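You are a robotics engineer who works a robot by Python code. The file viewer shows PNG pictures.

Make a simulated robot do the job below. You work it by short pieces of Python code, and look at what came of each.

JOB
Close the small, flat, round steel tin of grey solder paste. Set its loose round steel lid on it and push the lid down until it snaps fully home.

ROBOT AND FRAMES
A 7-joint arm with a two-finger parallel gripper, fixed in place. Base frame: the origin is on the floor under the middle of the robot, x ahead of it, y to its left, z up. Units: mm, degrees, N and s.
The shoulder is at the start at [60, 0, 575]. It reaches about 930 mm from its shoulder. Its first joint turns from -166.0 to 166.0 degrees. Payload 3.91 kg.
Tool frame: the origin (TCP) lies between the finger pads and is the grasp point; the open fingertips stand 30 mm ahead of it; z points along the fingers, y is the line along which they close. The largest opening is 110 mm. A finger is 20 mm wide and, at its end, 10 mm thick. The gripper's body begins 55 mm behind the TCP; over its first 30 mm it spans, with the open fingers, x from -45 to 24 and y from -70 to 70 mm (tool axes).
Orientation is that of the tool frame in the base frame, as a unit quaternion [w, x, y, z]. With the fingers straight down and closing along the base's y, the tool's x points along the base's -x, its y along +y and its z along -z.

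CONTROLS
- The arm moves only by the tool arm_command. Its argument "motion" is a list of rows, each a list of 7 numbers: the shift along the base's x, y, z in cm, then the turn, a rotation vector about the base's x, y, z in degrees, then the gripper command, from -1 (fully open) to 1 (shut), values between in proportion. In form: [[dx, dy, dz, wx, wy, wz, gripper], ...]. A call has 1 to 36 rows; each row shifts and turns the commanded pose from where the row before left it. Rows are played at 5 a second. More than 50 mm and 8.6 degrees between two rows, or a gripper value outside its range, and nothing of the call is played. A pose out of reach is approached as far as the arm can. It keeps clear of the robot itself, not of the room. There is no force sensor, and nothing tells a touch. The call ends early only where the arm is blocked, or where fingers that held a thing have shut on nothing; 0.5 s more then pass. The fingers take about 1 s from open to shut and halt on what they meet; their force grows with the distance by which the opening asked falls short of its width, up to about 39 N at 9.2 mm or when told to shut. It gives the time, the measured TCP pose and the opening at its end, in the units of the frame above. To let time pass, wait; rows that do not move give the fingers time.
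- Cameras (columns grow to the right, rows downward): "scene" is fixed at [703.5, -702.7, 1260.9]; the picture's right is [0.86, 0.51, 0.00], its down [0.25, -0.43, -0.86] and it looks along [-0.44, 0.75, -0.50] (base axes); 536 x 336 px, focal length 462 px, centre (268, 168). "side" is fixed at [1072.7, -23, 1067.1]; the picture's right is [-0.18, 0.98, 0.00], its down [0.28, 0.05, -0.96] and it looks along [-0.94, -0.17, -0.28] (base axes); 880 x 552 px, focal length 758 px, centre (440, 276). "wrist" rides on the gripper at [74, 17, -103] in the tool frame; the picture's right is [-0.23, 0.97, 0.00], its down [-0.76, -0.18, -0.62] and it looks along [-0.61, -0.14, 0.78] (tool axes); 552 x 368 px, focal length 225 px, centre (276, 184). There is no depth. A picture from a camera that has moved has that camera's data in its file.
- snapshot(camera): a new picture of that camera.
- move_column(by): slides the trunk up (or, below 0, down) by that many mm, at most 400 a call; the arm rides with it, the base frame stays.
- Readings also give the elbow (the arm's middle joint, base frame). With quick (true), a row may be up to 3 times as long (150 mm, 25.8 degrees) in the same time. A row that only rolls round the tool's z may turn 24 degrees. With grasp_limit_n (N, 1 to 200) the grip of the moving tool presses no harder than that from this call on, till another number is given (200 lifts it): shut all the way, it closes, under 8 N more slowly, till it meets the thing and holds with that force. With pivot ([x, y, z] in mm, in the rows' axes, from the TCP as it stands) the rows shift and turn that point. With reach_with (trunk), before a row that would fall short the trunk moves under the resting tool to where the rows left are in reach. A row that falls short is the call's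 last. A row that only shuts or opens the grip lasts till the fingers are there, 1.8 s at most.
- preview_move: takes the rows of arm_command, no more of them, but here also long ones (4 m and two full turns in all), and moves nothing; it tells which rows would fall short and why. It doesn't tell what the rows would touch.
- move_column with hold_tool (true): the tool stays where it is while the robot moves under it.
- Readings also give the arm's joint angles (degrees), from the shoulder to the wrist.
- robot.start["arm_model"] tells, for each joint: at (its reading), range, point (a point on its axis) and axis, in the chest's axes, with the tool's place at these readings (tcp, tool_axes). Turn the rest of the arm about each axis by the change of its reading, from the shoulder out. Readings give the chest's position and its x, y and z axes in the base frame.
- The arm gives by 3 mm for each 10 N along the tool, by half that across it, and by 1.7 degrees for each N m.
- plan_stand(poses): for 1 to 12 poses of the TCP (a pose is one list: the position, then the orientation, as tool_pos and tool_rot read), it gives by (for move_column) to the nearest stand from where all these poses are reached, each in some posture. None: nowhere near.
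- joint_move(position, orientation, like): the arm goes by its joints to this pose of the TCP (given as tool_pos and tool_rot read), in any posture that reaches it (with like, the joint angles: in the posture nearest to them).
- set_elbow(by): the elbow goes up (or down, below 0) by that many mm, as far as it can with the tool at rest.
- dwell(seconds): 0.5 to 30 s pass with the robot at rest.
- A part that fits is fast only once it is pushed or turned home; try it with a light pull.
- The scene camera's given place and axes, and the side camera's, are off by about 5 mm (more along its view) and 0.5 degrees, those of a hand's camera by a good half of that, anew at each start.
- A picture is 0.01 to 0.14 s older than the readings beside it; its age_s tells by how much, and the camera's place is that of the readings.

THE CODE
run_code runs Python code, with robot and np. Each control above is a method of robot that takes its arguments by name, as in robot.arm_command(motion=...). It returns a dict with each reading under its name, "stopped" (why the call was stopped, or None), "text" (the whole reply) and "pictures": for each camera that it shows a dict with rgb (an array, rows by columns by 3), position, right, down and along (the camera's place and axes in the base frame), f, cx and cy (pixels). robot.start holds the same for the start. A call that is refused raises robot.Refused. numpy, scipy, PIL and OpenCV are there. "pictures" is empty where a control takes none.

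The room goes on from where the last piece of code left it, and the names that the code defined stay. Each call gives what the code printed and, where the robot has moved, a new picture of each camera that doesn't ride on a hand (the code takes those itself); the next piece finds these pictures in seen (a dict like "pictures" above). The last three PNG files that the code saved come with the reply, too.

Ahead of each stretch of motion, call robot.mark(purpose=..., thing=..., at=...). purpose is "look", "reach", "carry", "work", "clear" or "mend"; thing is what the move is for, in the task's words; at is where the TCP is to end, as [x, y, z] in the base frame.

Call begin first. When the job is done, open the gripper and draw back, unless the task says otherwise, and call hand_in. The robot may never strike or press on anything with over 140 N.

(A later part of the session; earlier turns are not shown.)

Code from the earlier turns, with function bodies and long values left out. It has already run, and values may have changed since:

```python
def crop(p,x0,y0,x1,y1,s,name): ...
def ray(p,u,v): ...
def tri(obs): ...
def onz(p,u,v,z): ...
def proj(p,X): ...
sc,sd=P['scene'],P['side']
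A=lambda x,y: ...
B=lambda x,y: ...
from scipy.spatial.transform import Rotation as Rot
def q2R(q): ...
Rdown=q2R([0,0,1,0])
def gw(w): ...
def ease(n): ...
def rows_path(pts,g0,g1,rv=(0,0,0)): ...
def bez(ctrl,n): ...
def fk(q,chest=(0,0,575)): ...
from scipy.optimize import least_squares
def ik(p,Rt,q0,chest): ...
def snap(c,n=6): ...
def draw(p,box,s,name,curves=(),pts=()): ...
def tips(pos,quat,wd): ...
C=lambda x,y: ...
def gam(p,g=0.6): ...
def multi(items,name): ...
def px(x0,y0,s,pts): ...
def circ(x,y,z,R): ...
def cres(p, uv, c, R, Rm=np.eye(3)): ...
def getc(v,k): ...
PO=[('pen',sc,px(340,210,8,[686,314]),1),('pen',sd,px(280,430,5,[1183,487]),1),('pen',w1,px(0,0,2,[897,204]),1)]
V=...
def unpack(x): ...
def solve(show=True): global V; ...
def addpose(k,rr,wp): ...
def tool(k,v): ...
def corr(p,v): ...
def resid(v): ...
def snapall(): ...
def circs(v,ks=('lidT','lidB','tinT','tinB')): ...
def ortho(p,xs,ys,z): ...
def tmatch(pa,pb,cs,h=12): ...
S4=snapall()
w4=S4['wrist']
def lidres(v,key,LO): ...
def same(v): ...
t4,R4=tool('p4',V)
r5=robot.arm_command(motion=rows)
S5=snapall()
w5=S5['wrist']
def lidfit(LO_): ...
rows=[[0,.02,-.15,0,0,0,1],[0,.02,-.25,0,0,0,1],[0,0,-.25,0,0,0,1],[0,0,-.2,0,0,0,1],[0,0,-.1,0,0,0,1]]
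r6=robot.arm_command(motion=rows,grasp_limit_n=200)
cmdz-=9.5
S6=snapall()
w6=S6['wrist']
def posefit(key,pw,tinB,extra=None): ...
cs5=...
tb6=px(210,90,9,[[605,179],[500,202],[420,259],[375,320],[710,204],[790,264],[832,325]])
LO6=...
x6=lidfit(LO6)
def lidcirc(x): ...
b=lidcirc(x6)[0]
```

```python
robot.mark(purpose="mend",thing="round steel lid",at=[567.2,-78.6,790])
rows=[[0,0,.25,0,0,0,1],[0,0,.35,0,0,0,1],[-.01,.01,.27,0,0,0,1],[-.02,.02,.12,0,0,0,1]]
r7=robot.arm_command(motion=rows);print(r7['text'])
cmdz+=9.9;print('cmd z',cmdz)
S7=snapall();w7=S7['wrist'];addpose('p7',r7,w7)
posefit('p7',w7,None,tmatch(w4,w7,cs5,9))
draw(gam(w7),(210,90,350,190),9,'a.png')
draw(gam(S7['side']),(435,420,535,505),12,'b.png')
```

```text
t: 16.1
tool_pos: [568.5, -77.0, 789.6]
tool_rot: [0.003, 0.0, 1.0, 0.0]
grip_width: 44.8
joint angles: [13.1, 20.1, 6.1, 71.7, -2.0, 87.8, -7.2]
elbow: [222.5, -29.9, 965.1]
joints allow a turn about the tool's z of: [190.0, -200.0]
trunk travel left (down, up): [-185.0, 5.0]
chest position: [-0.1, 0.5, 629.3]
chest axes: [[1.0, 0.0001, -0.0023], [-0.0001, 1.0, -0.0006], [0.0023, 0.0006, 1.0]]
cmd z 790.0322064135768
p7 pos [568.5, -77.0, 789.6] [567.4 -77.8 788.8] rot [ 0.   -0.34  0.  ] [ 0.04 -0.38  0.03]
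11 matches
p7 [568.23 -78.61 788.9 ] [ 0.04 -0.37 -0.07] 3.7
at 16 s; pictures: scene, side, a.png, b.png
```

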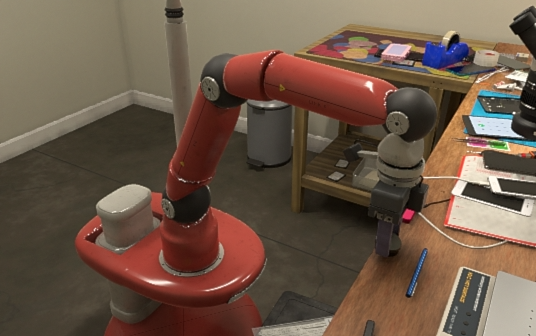

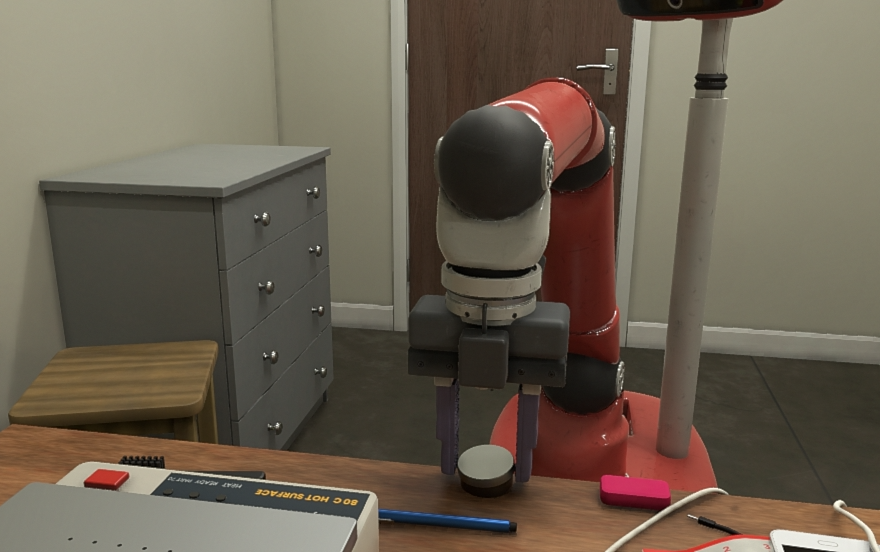

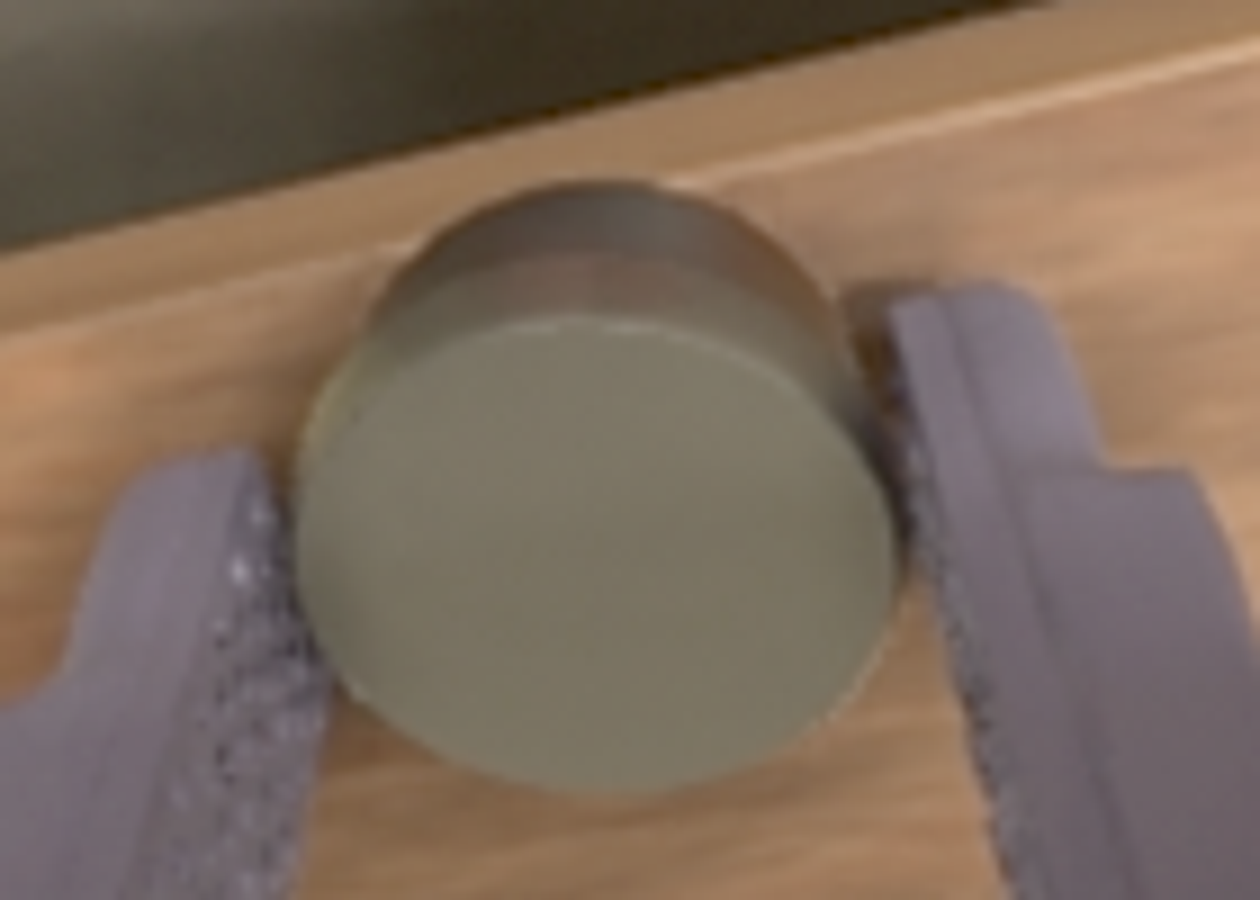

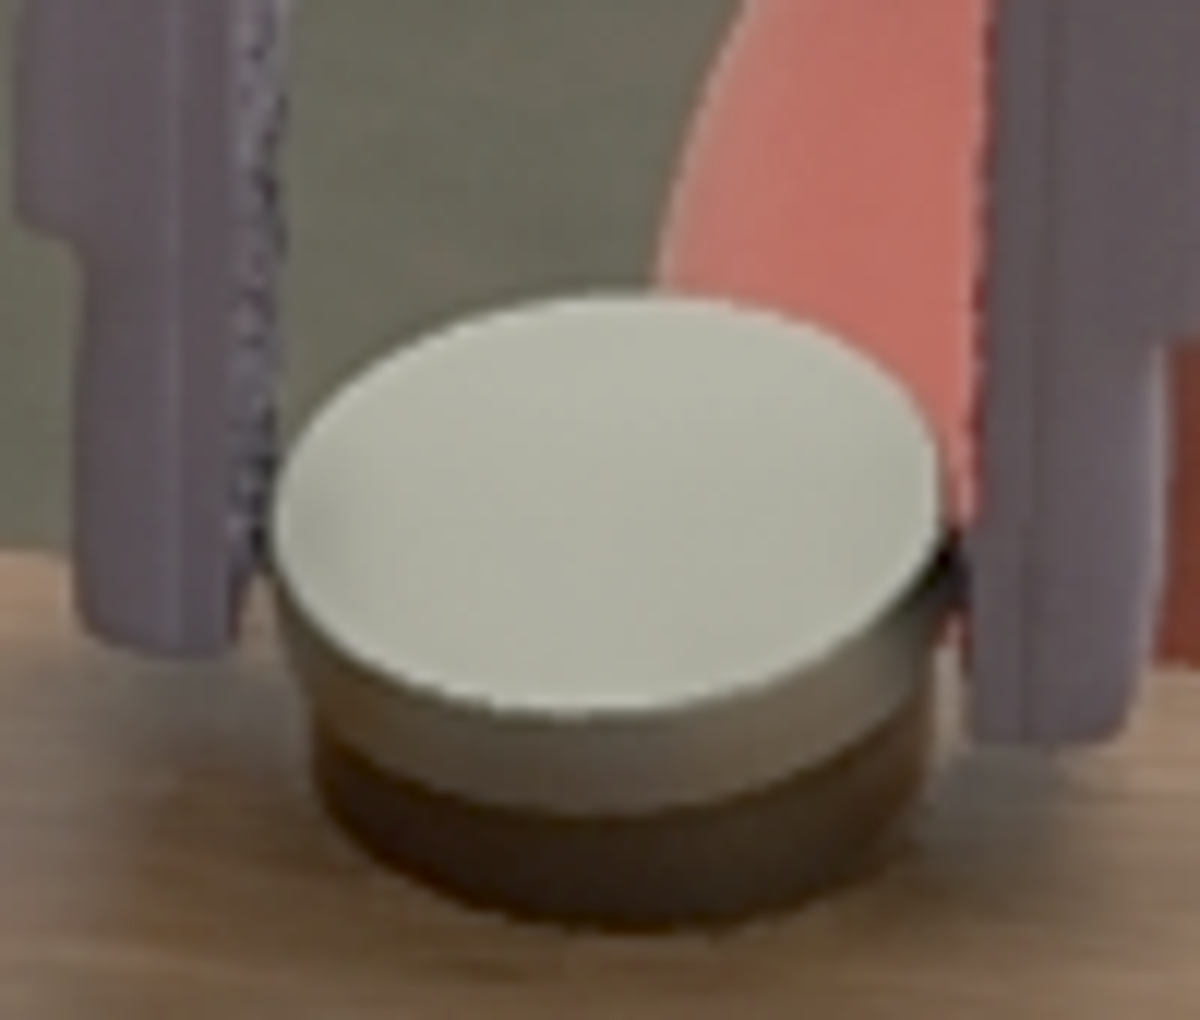

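```python
t7,R7=tool('p7',V);t6,R6=tool('p6',V)
piv=R7.apply(R6.inv().apply(x6[:3]-t6));print(piv)
Rl=R7*R6.inv()*Rot.from_rotvec(np.radians([x6[3],x6[4],0]));rv=-Rl.as_rotvec(degrees=True);rv[2]=0;print(rv)
hi=np.array([-rv[1],rv[0],0]);hi=-hi/np.linalg.norm(hi);print(hi)
fr=[0,.06,.12,.16,.18,.18,.16,.10,.04]
sh=[.7,.6,.4,.3,.2,0,0,0,0]
dz=[.5,.1,-.1,-.2,-.3,-.3,-.3,-.2,-.1]
rows=[[hi[0]*s/10,hi[1]*s/10,z/10,*(rv*f),1] for f,s,z in zip(fr,sh,dz)]
end=t7+piv+hi*sum(sh)+[0,0,sum(dz)]-Rot.from_rotvec(rv,degrees=True).apply(piv)
robot.mark(purpose="mend",thing="round steel lid",at=end.round(1).tolist())
r8=robot.arm_command(motion=rows,pivot=piv.tolist());print(r8['text'],end)
S8=snapall();w8=S8['wrist'];addpose('p8',r8,w8)
draw(gam(w8),(210,90,350,190),9,'a.png')
draw(gam(S8['side']),(435,420,535,505),12,'b.png')
draw(gam(S8['scene']),(360,210,420,270),14,'c.png')
posefit('p8',w8,None,tmatch(w4,w8,cs5,9))
```

```text
[  0.53090702   0.43435032 -27.94359782]
[-5.59006796 -7.48744345  0.        ]
[-0.80130877  0.59825099 -0.        ]
t: 18.1
tool_pos: [560.9, -74.4, 791.1]
tool_rot: [0.068, 0.0, 0.996, -0.049]
grip_width: 44.8
joint angles: [11.1, 14.3, 5.8, 80.5, -6.4, 77.0, -4.4]
elbow: [188.3, -19.5, 985.4]
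joints allow a turn about the tool's z of: [180.0, -170.0]
trunk travel left (down, up): [-185.0, 5.0]
chest position: [-0.6, 0.6, 629.5]
chest axes: [[1.0, 0.0, -0.0015], [0.0, 1.0, -0.0008], [0.0015, 0.0008, 1.0]] [562.82943468 -74.57885906 787.60225782]
p8 pos [560.9, -74.4, 791.1] [561.9 -74.9 789.8] rot [-5.62 -7.81  0.  ] [-5.59 -7.89  0.05]
10 matches
p8 [562.8  -74.41 789.72] [-5.51 -7.89 -0.05] 4.2
at 18 s; pictures: scene, side, a.png, b.png, c.png
```

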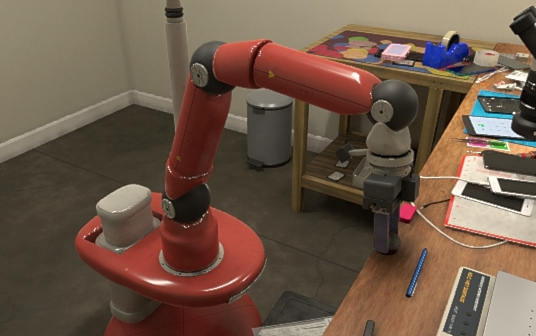

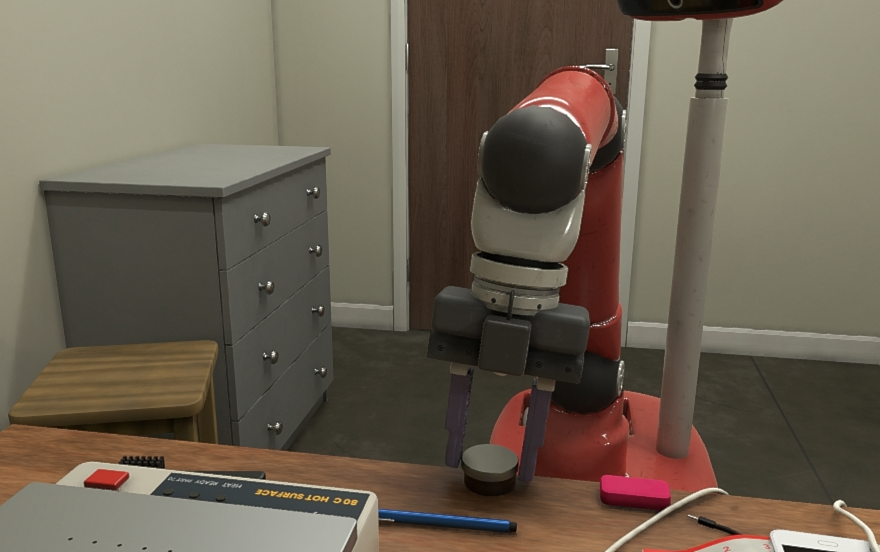

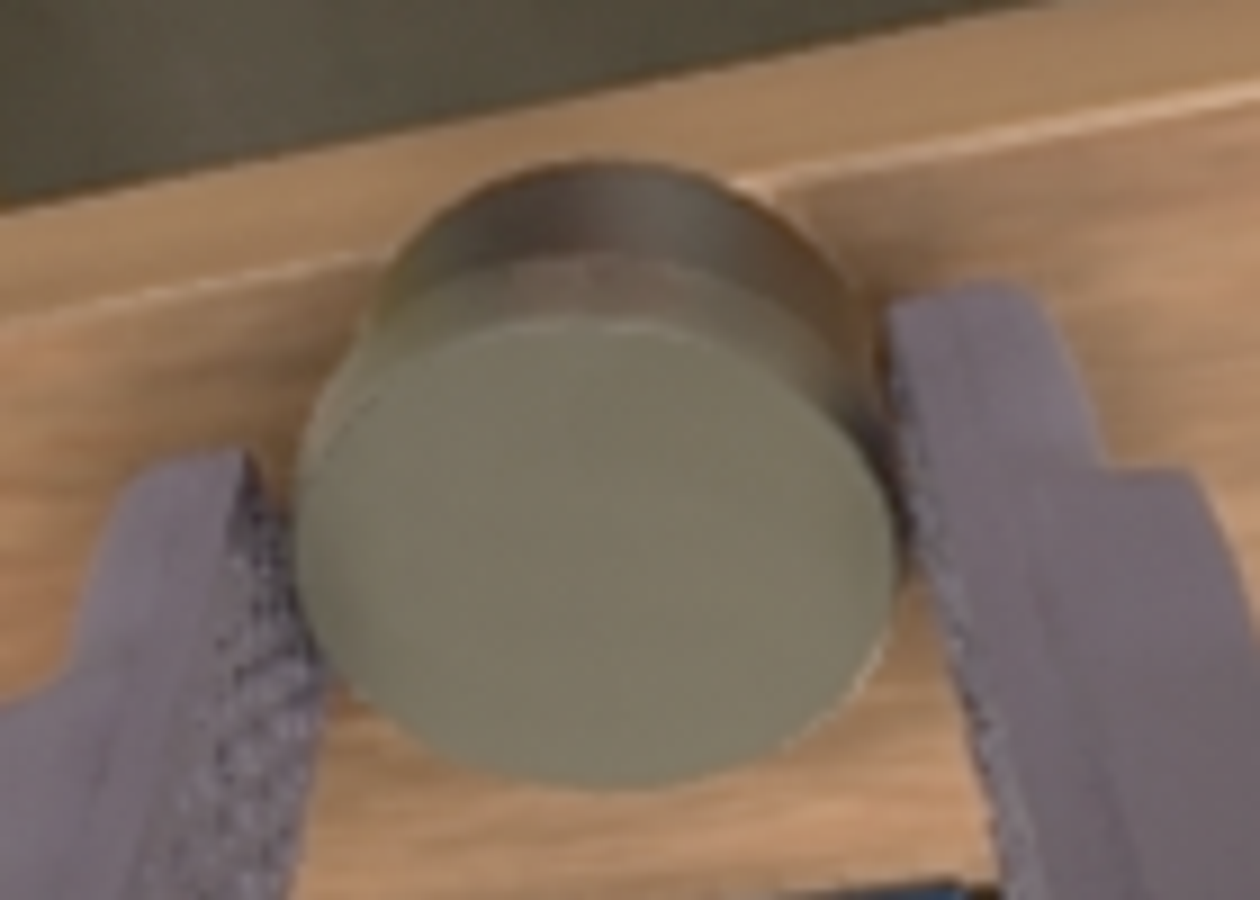

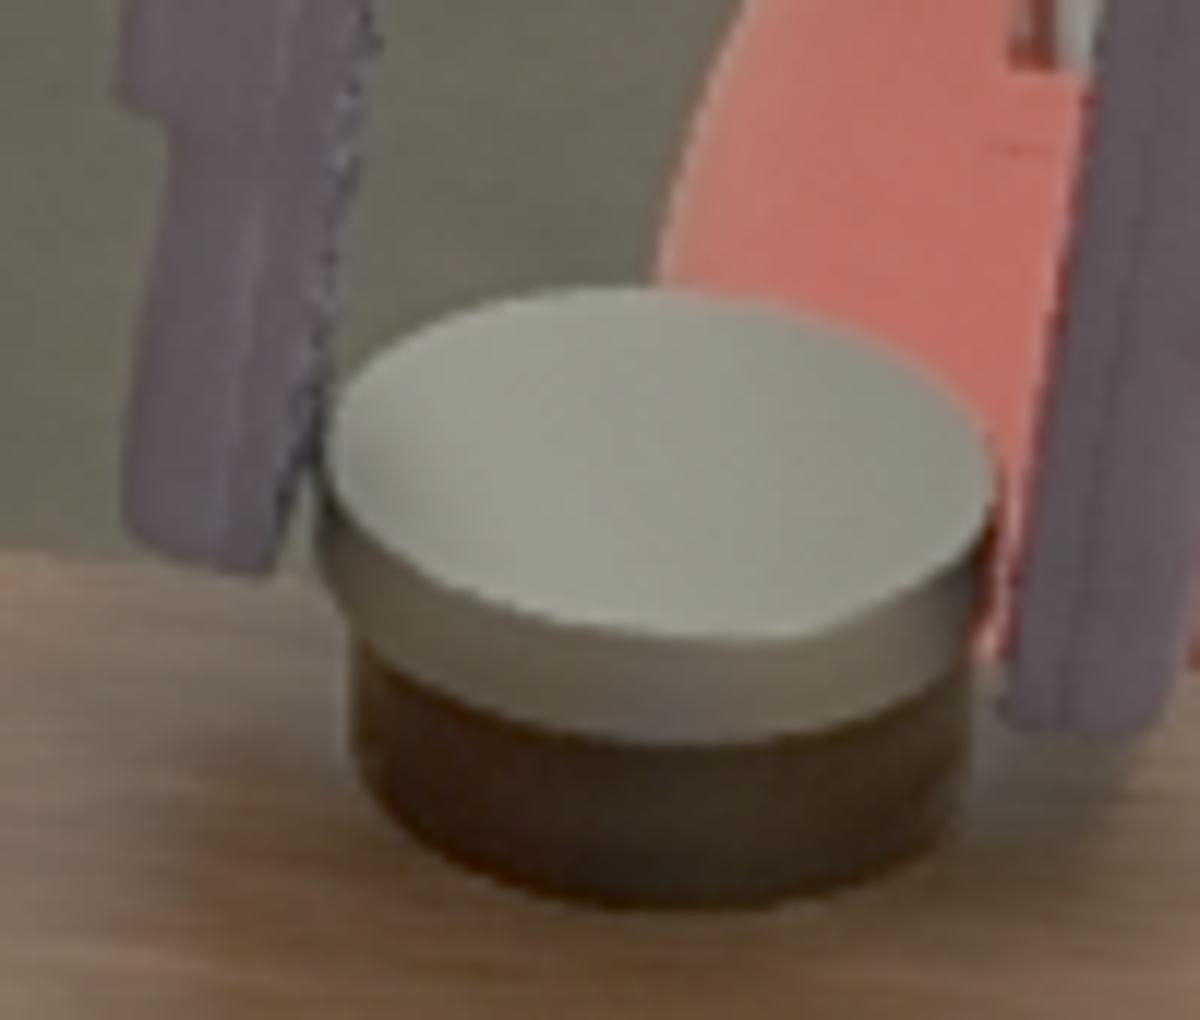

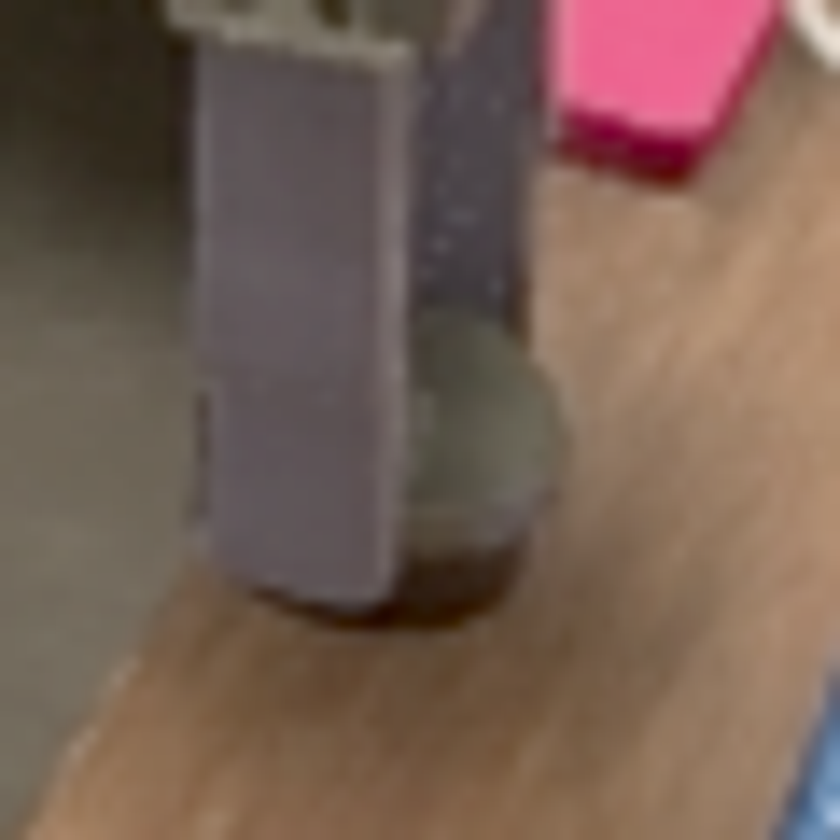

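```python
from scipy.ndimage import map_coordinates
def edges(p,curve,angs,rng=1.6):
    pc=corr(p,V);uv=proj(pc,curve);im=p['rgb'].astype(float);out=[]
    Y=im@[.3,.59,.11]
    for a in angs:
        a=int(a)%360;t_=uv[(a+1)%360]-uv[(a-1)%360];n=np.array([t_[1],-t_[0]]);n/=np.linalg.norm(n)
        s=np.arange(-rng,rng+.01,.05);q=uv[a]+s[:,None]*n-.5
        pr=np.stack([map_coordinates(im[...,c],[q[:,1],q[:,0]],order=3) for c in range(3)],1)
        g=np.linalg.norm(np.gradient(pr,axis=0),axis=1)/.05;i=g.argmax()
        if 2<i<len(s)-3 and g[i]>10: out.append(uv[a]+s[i]*n)
    return np.array(out).reshape(-1,2)
def jointfit(S,x0,tin0,it=2,wr=True,scn=False,wrB=True):
    x=np.r_[x0,tin0]
    for _ in range(it):
        cb,ct=lidcirc(x[:5]);tb=circ(x[5],x[6],V['tz'][0],V['tin'][2]);tm=circ(x[5],x[6],V['tz'][0]+3,V['tin'][2])
        L=[(sd,'T',edges(S['side'],ct,range(0,360,8)),.3),(sd,'B',edges(S['side'],cb,range(-70,85,6)),.3)]
        T=[(sd,edges(S['side'],tb,range(-70,85,6)))]
        if wr:
            L.append((S['wrist'],'T',edges(S['wrist'],ct,range(0,360,8) if wr is True else wr),.3))
            if wrB: T.append((S['wrist'],edges(S['wrist'],tb,range(110,230,6))))
        if scn:
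            L.append((sc,'T',edges(S['scene'],ct,range(0,360,15),1),.3));T.append((sc,edges(S['scene'],tb,range(215,350,15),1)))
        def f(x):
            v=dict(V);v['L']=x[:5]
            return np.concatenate([lidres(v,'L',L)]+[cres(corr(p,V),uv,np.r_[x[5:],V['tz']],V['tin'][2])/.3 for p,uv in T])
        s=least_squares(f,x,loss='soft_l1');x=s.x
    print('lid',x[:3].round(2),'tin',x[5:].round(2),'lid-tin',(x[:2]-x[5:]).round(2),'bottom under rim',round(V['tz'][0]+V['tin'][3]-x[2],2),'top over rim',round(x[2]+V['lid'][3]-V['tz'][0]-V['tin'][3],2),'tilt',x[3:5].round(2),'rms',np.sqrt(np.mean(s.fun**2)).round(2))
    return x
j4=jointfit(S4,V['L4'],V['tin'][:2])
j5=jointfit(S5,[568.3,-79.8,762.5,0,0],V['tin'][:2])
j6=jointfit(S6,x6,V['tin'][:2])
j7=jointfit(S7,x6+[.5,1.1,.2,0,0],V['tin'][:2]+[.5,1.1])
j8=jointfit(S8,[566.8,-76,762.4,0,0],[566.5,-75.7])
cc=lidcirc(j8[:5])+[circ(*j8[5:],V['tz'][0],V['tin'][2])]
draw(gam(corr(w8,V)),(210,90,350,190),9,'a.png',cc)
draw(gam(corr(S8['side'],V)),(435,420,535,505),12,'b.png',cc)
```

```text
lid [567.91 -79.99 769.26] tin [568.15 -79.04] lid-tin [-0.24 -0.95] bottom under rim -5.62 top over rim 13.22 tilt [-0.36  0.15] rms 1.28
lid [568.71 -79.77 762.63] tin [568.05 -79.2 ] lid-tin [ 0.66 -0.57] bottom under rim 1.02 top over rim 6.59 tilt [-0.44  0.03] rms 1.39
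lid [568.38 -79.33 760.79] tin [567.89 -79.03] lid-tin [ 0.48 -0.31] bottom under rim 2.86 top over rim 4.75 tilt [4.41 6.67] rms 1.01
lid [568.74 -78.29 761.22] tin [568.31 -77.99] lid-tin [ 0.43 -0.3 ] bottom under rim 2.43 top over rim 5.18 tilt [4.55 7.11] rms 1.18
lid [566.69 -76.35 762.71] tin [566.07 -75.86] lid-tin [ 0.62 -0.49] bottom under rim 0.93 top over rim 6.67 tilt [-1.79 -0.16] rms 1.6
at 18 s; pictures: a.png, b.png
```

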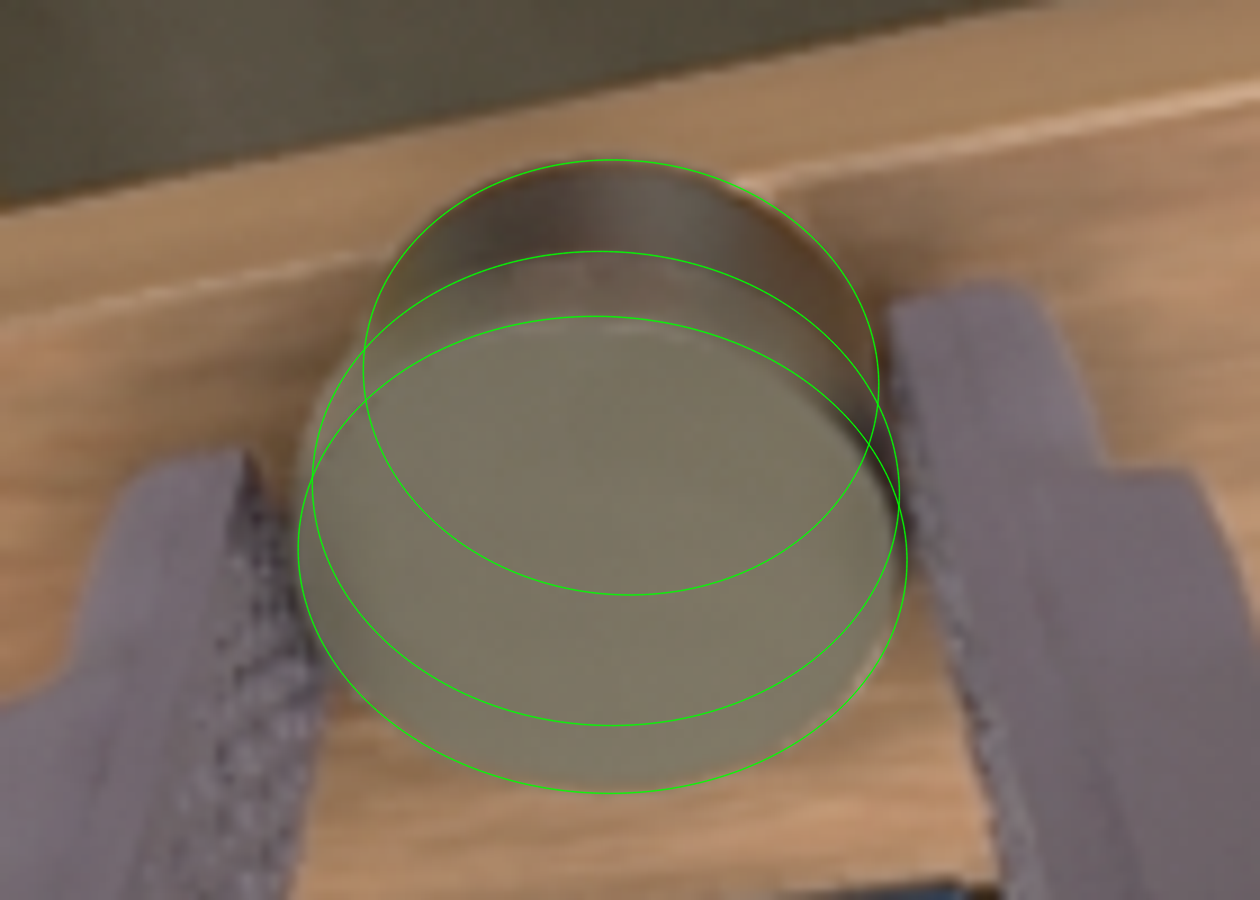

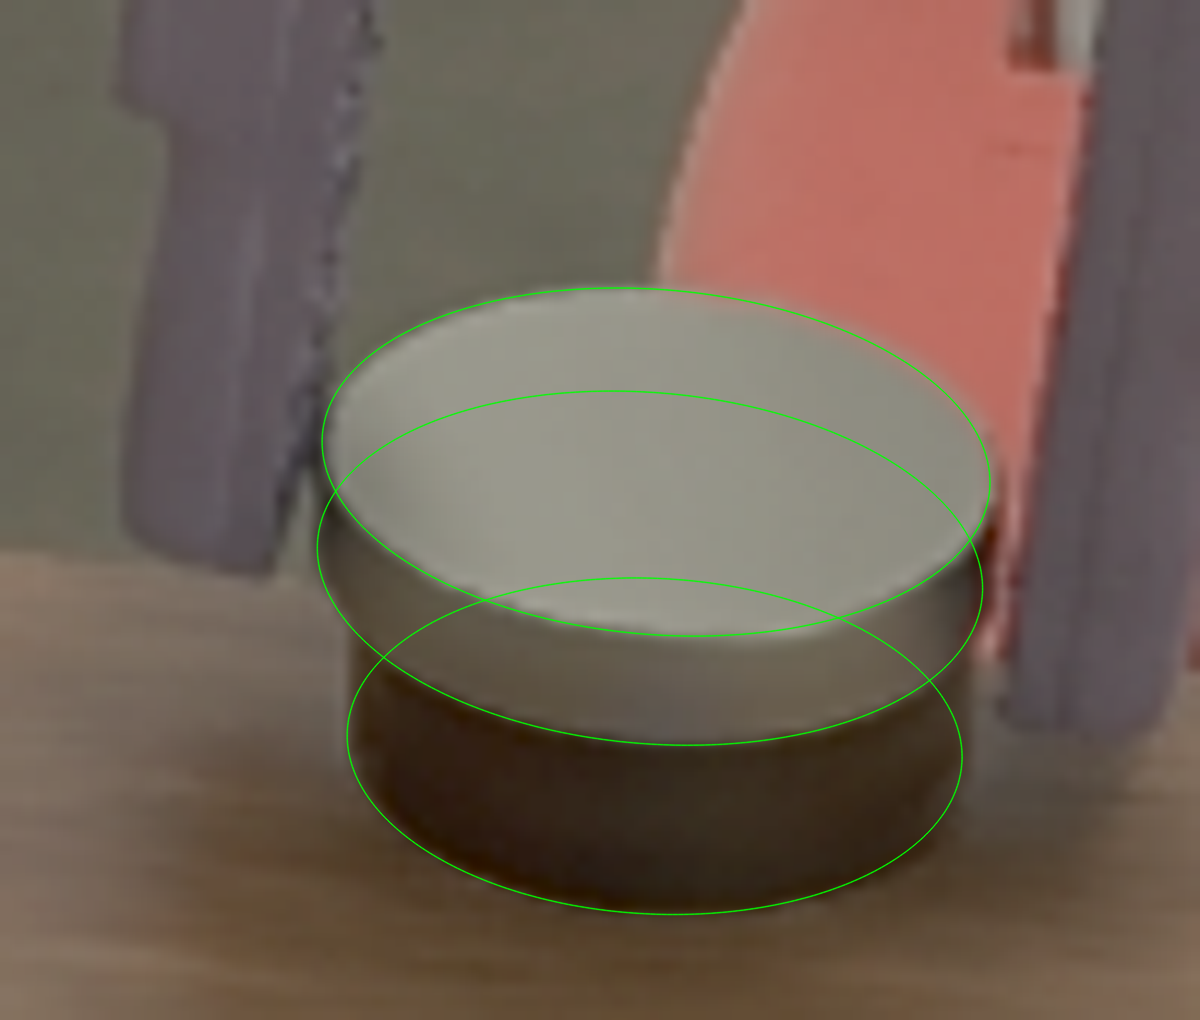

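```python
t8,R8=tool('p8',V);piv=j8[:3]-t8
robot.mark(purpose="mend",thing="round steel lid",at=(t8+[-.5,0,2]).round(1).tolist())
rows=[[0,0,.2,.3,0,0,1],[0,0,.22,.6,.1,0,1],[-.02,.025,.08,.5,.1,0,1],[-.03,.03,-.07,0,0,0,1]]
r9=robot.arm_command(motion=rows,pivot=piv.tolist());print(r9['text'])
def look(k,rr,x0,**kw):
    S=snapall();addpose(k,rr,S['wrist'])
    draw(gam(S['wrist']),(210,90,350,190),9,'a.png')
    draw(gam(S['side']),(435,420,535,505),12,'b.png')
    posefit(k,S['wrist'],None,tmatch(w4,S['wrist'],cs5,9))
    x0=np.array(x0,float)
    return S,jointfit(S,x0[:5],x0[5:],**kw)
S9,j9=look('p9',r9,j8+[-.5,.5,2,1.4,0,0,0])
```

```text
t: 19.7
tool_pos: [563.2, -74.8, 792.4]
tool_rot: [0.067, 0.002, 0.997, -0.038]
grip_width: 44.8
joint angles: [11.7, 14.4, 5.8, 79.9, -5.0, 77.6, -5.2]
elbow: [188.1, -22.1, 984.3]
joints allow a turn about the tool's z of: [180.0, -170.0]
trunk travel left (down, up): [-185.0, 5.0]
chest position: [-0.2, 0.5, 629.4]
chest axes: [[1.0, 0.0, -0.002], [0.0, 1.0, -0.0007], [0.002, 0.0007, 1.0]]
p9 pos [563.2, -74.8, 792.4] [562.8 -75.5 791.4] rot [-4.36 -7.69 -0.23] [-4.43 -7.79 -0.09]
11 matches
p9 [562.77 -75.47 791.51] [-4.32 -7.76 -0.17] 4.5
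lid [566.55 -76.74 764.47] tin [565.92 -75.76] lid-tin [ 0.63 -0.98] bottom under rim -0.83 top over rim 8.43 tilt [-0.21 -0.05] rms 1.43
at 20 s; pictures: scene, side, a.png, b.png
```

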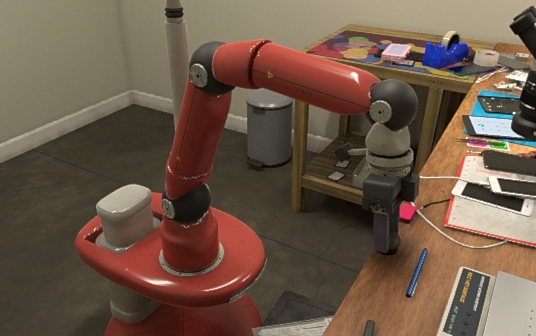

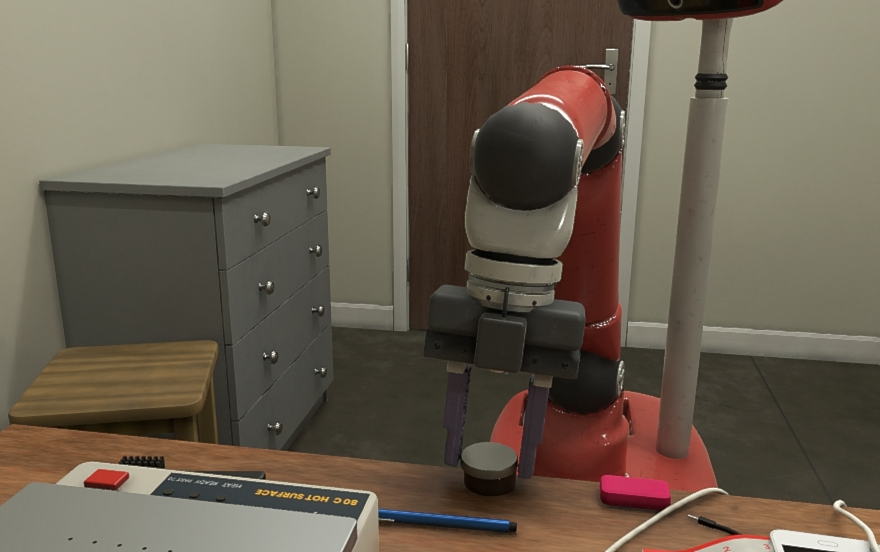

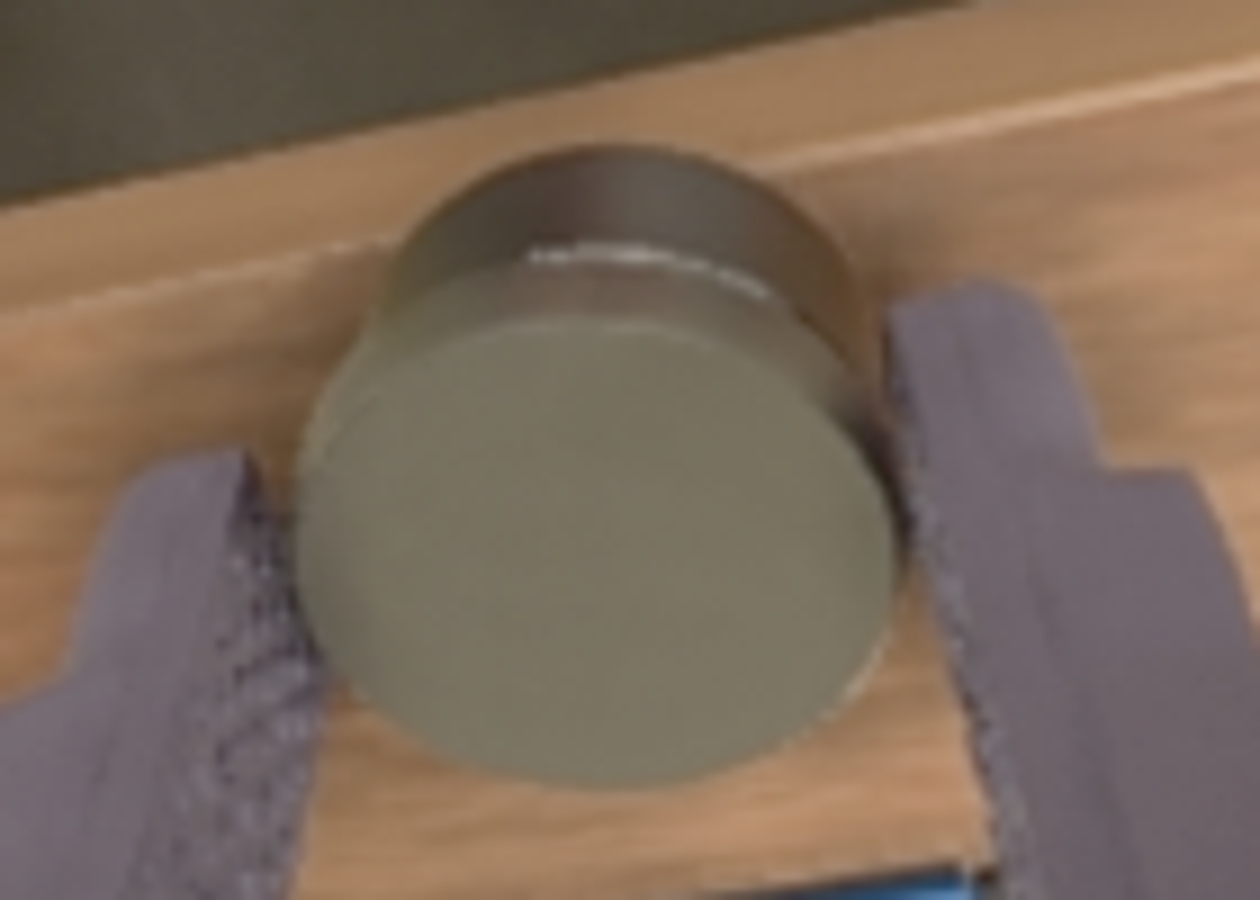

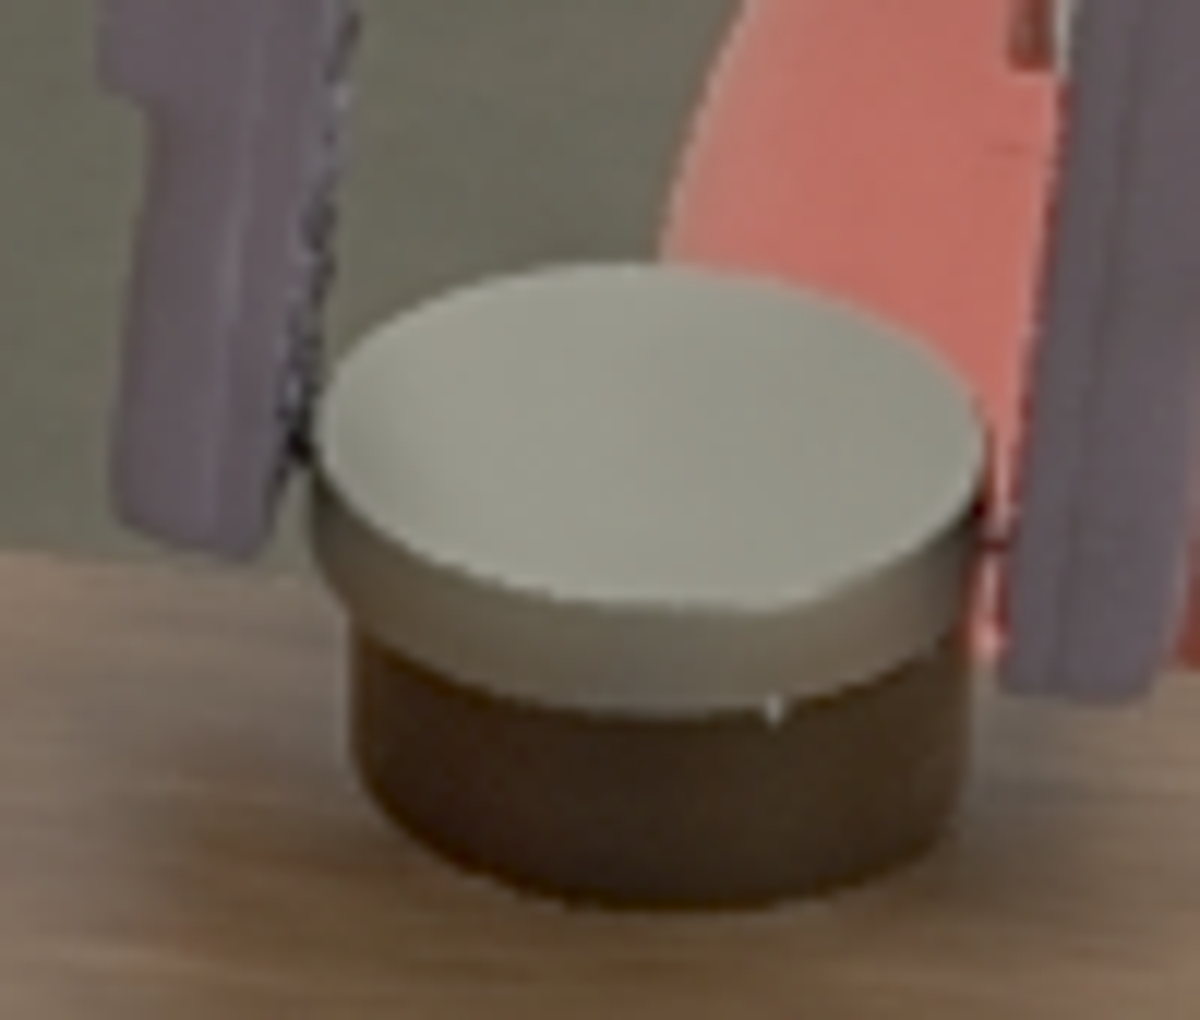

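```python
rows=[[-.04,.06,-.02,0,0,0,1],[-.03,.05,-.04,0,0,0,1]]
r10=robot.arm_command(motion=rows);print(r10['text'])
S10,j10=look('p10',r10,j9+[-.6,1,-.6,0,0,0,0])
```

```text
t: 20.2
tool_pos: [561.2, -73.2, 793.4]
tool_rot: [0.067, 0.003, 0.997, -0.038]
grip_width: 44.8
joint angles: [11.7, 14.3, 5.8, 80.0, -5.0, 77.6, -5.1]
elbow: [189.1, -20.9, 983.9]
joints allow a turn about the tool's z of: [180.0, -170.0]
trunk travel left (down, up): [-185.0, 5.0]
chest position: [-0.3, 0.6, 629.5]
chest axes: [[1.0, 0.0, -0.002], [0.0, 1.0, -0.0007], [0.002, 0.0007, 1.0]]
p10 pos [561.2, -73.2, 793.4] [562.7 -73.2 791.8] rot [-4.36 -7.69 -0.34] [-4.39 -7.81 -0.12]
9 matches
p10 [562.27 -74.48 791.64] [-4.36 -7.77 -0.21] 2.5
lid [566.18 -76.27 764.44] tin [566.   -75.64] lid-tin [ 0.18 -0.64] bottom under rim -0.8 top over rim 8.4 tilt [ 0.14 -0.17] rms 1.17
at 20 s; pictures: scene, side, a.png, b.png
```

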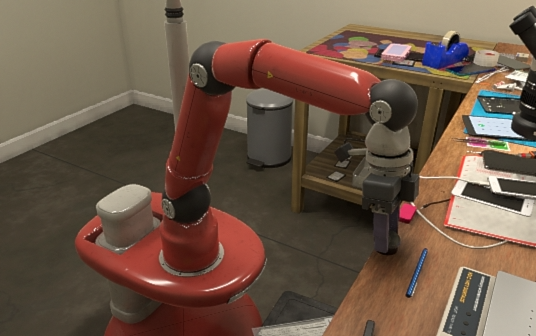

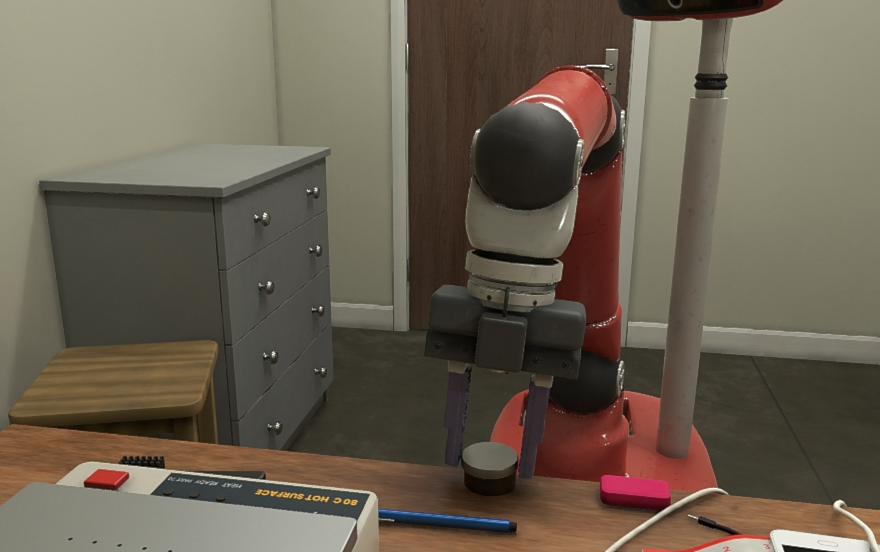

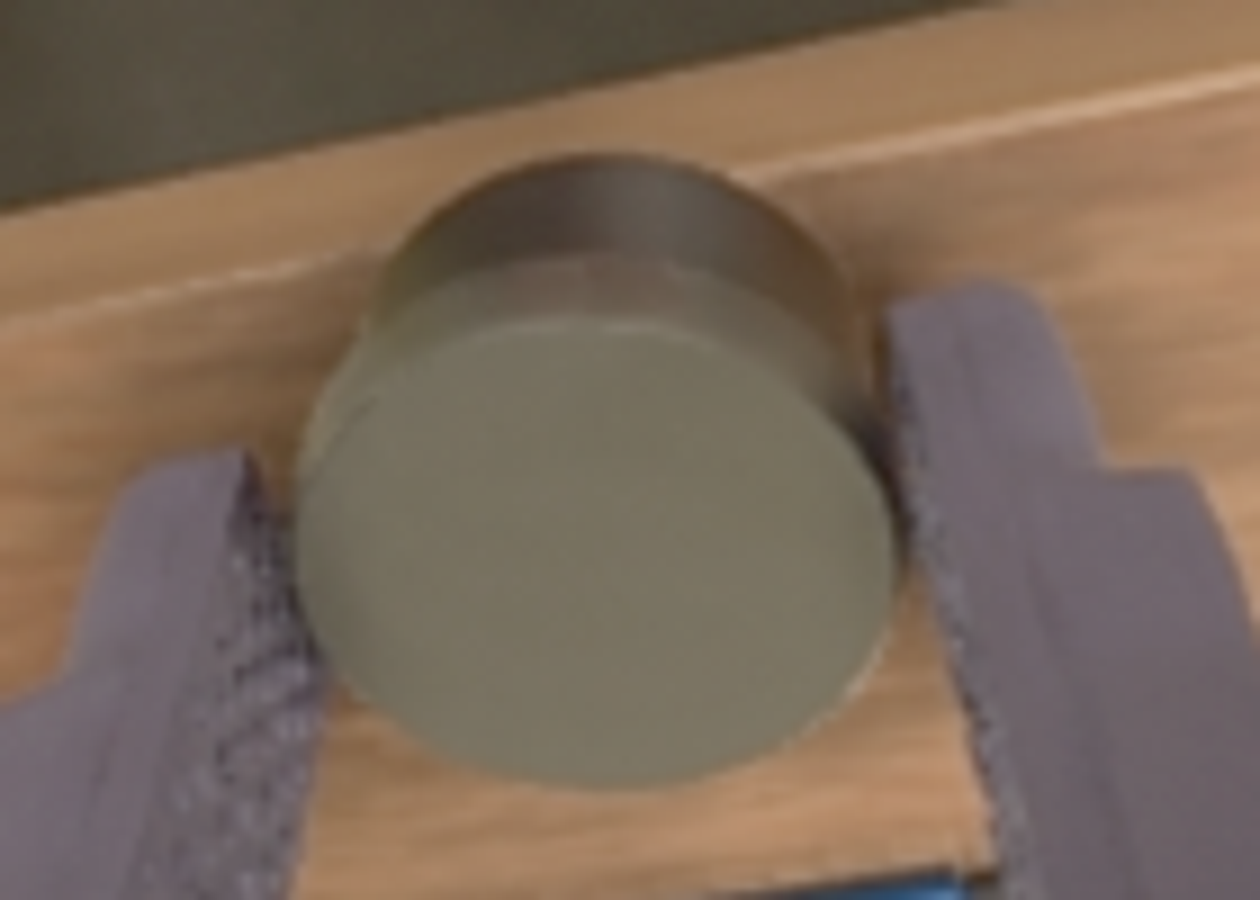

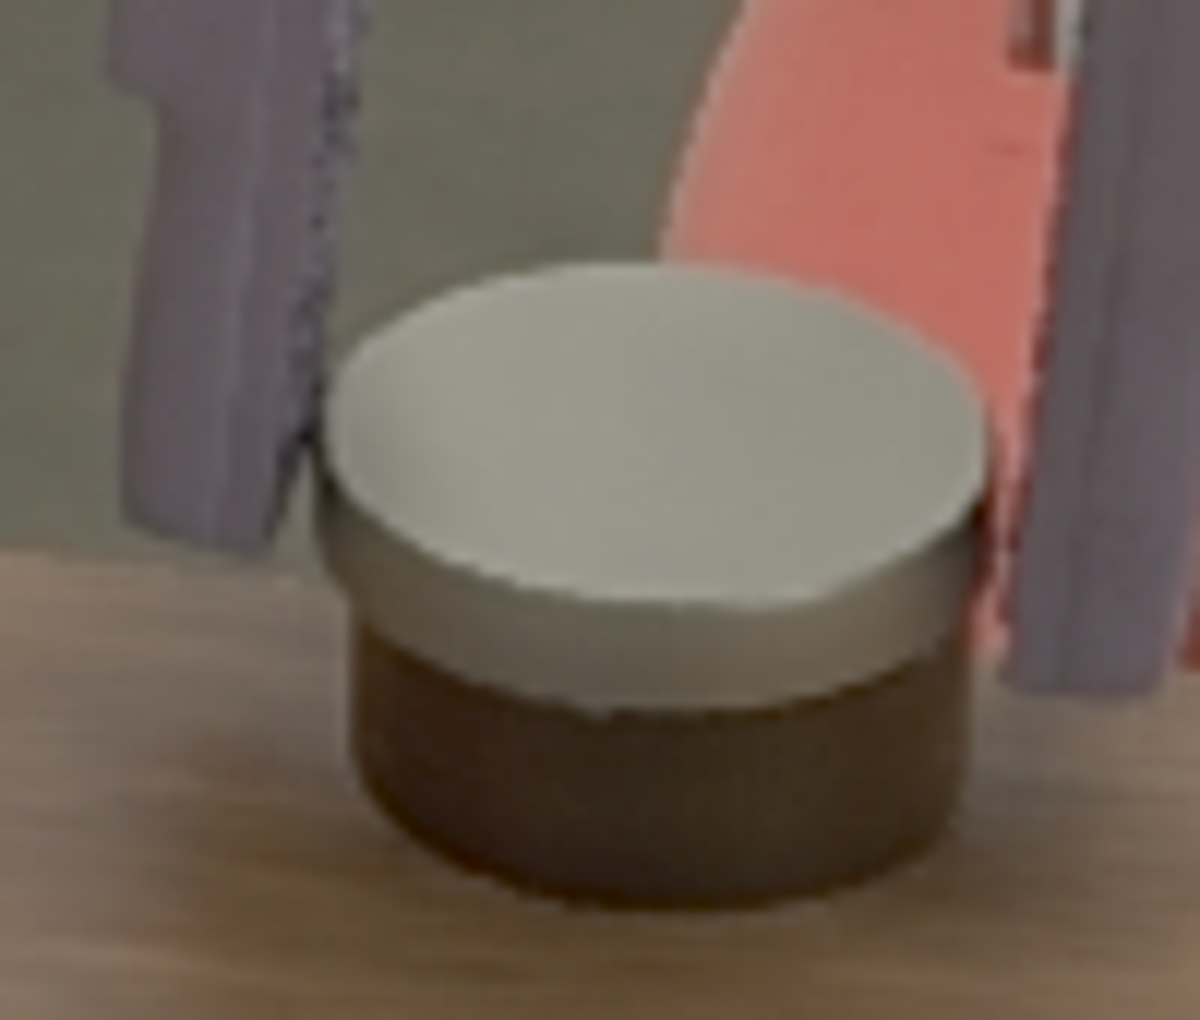

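```python
rows=[[-.025,.05,-.05,0,0,0,1],[-.015,.02,-.08,0,0,0,1]]
r11=robot.arm_command(motion=rows);print(r11['text'])
S11,j11=look('p11',r11,j10+[-.2,.6,-1,0,0,0,0])
```

```text
t: 20.9
tool_pos: [561.4, -73.1, 791.3]
tool_rot: [0.067, 0.003, 0.997, -0.038]
grip_width: 44.8
joint angles: [11.6, 14.1, 5.9, 80.4, -5.1, 77.3, -5.0]
elbow: [187.0, -18.8, 985.4]
joints allow a turn about the tool's z of: [180.0, -170.0]
trunk travel left (down, up): [-185.0, 5.0]
chest position: [-0.3, 0.6, 629.4]
chest axes: [[1.0, 0.0, -0.002], [0.0, 1.0, -0.0007], [0.002, 0.0007, 1.0]]
p11 pos [561.4, -73.1, 791.3] [561.6 -72.8 790.4] rot [-4.36 -7.69 -0.34] [-4.37 -7.75 -0.16]
8 matches
p11 [561.57 -73.42 790.55] [-4.35 -7.73 -0.21] 1.5
lid [565.58 -75.29 763.14] tin [565.94 -75.62] lid-tin [-0.37  0.32] bottom under rim 0.51 top over rim 7.1 tilt [ 0.32 -0.15] rms 1.25
at 21 s; pictures: scene, side, a.png, b.png
```

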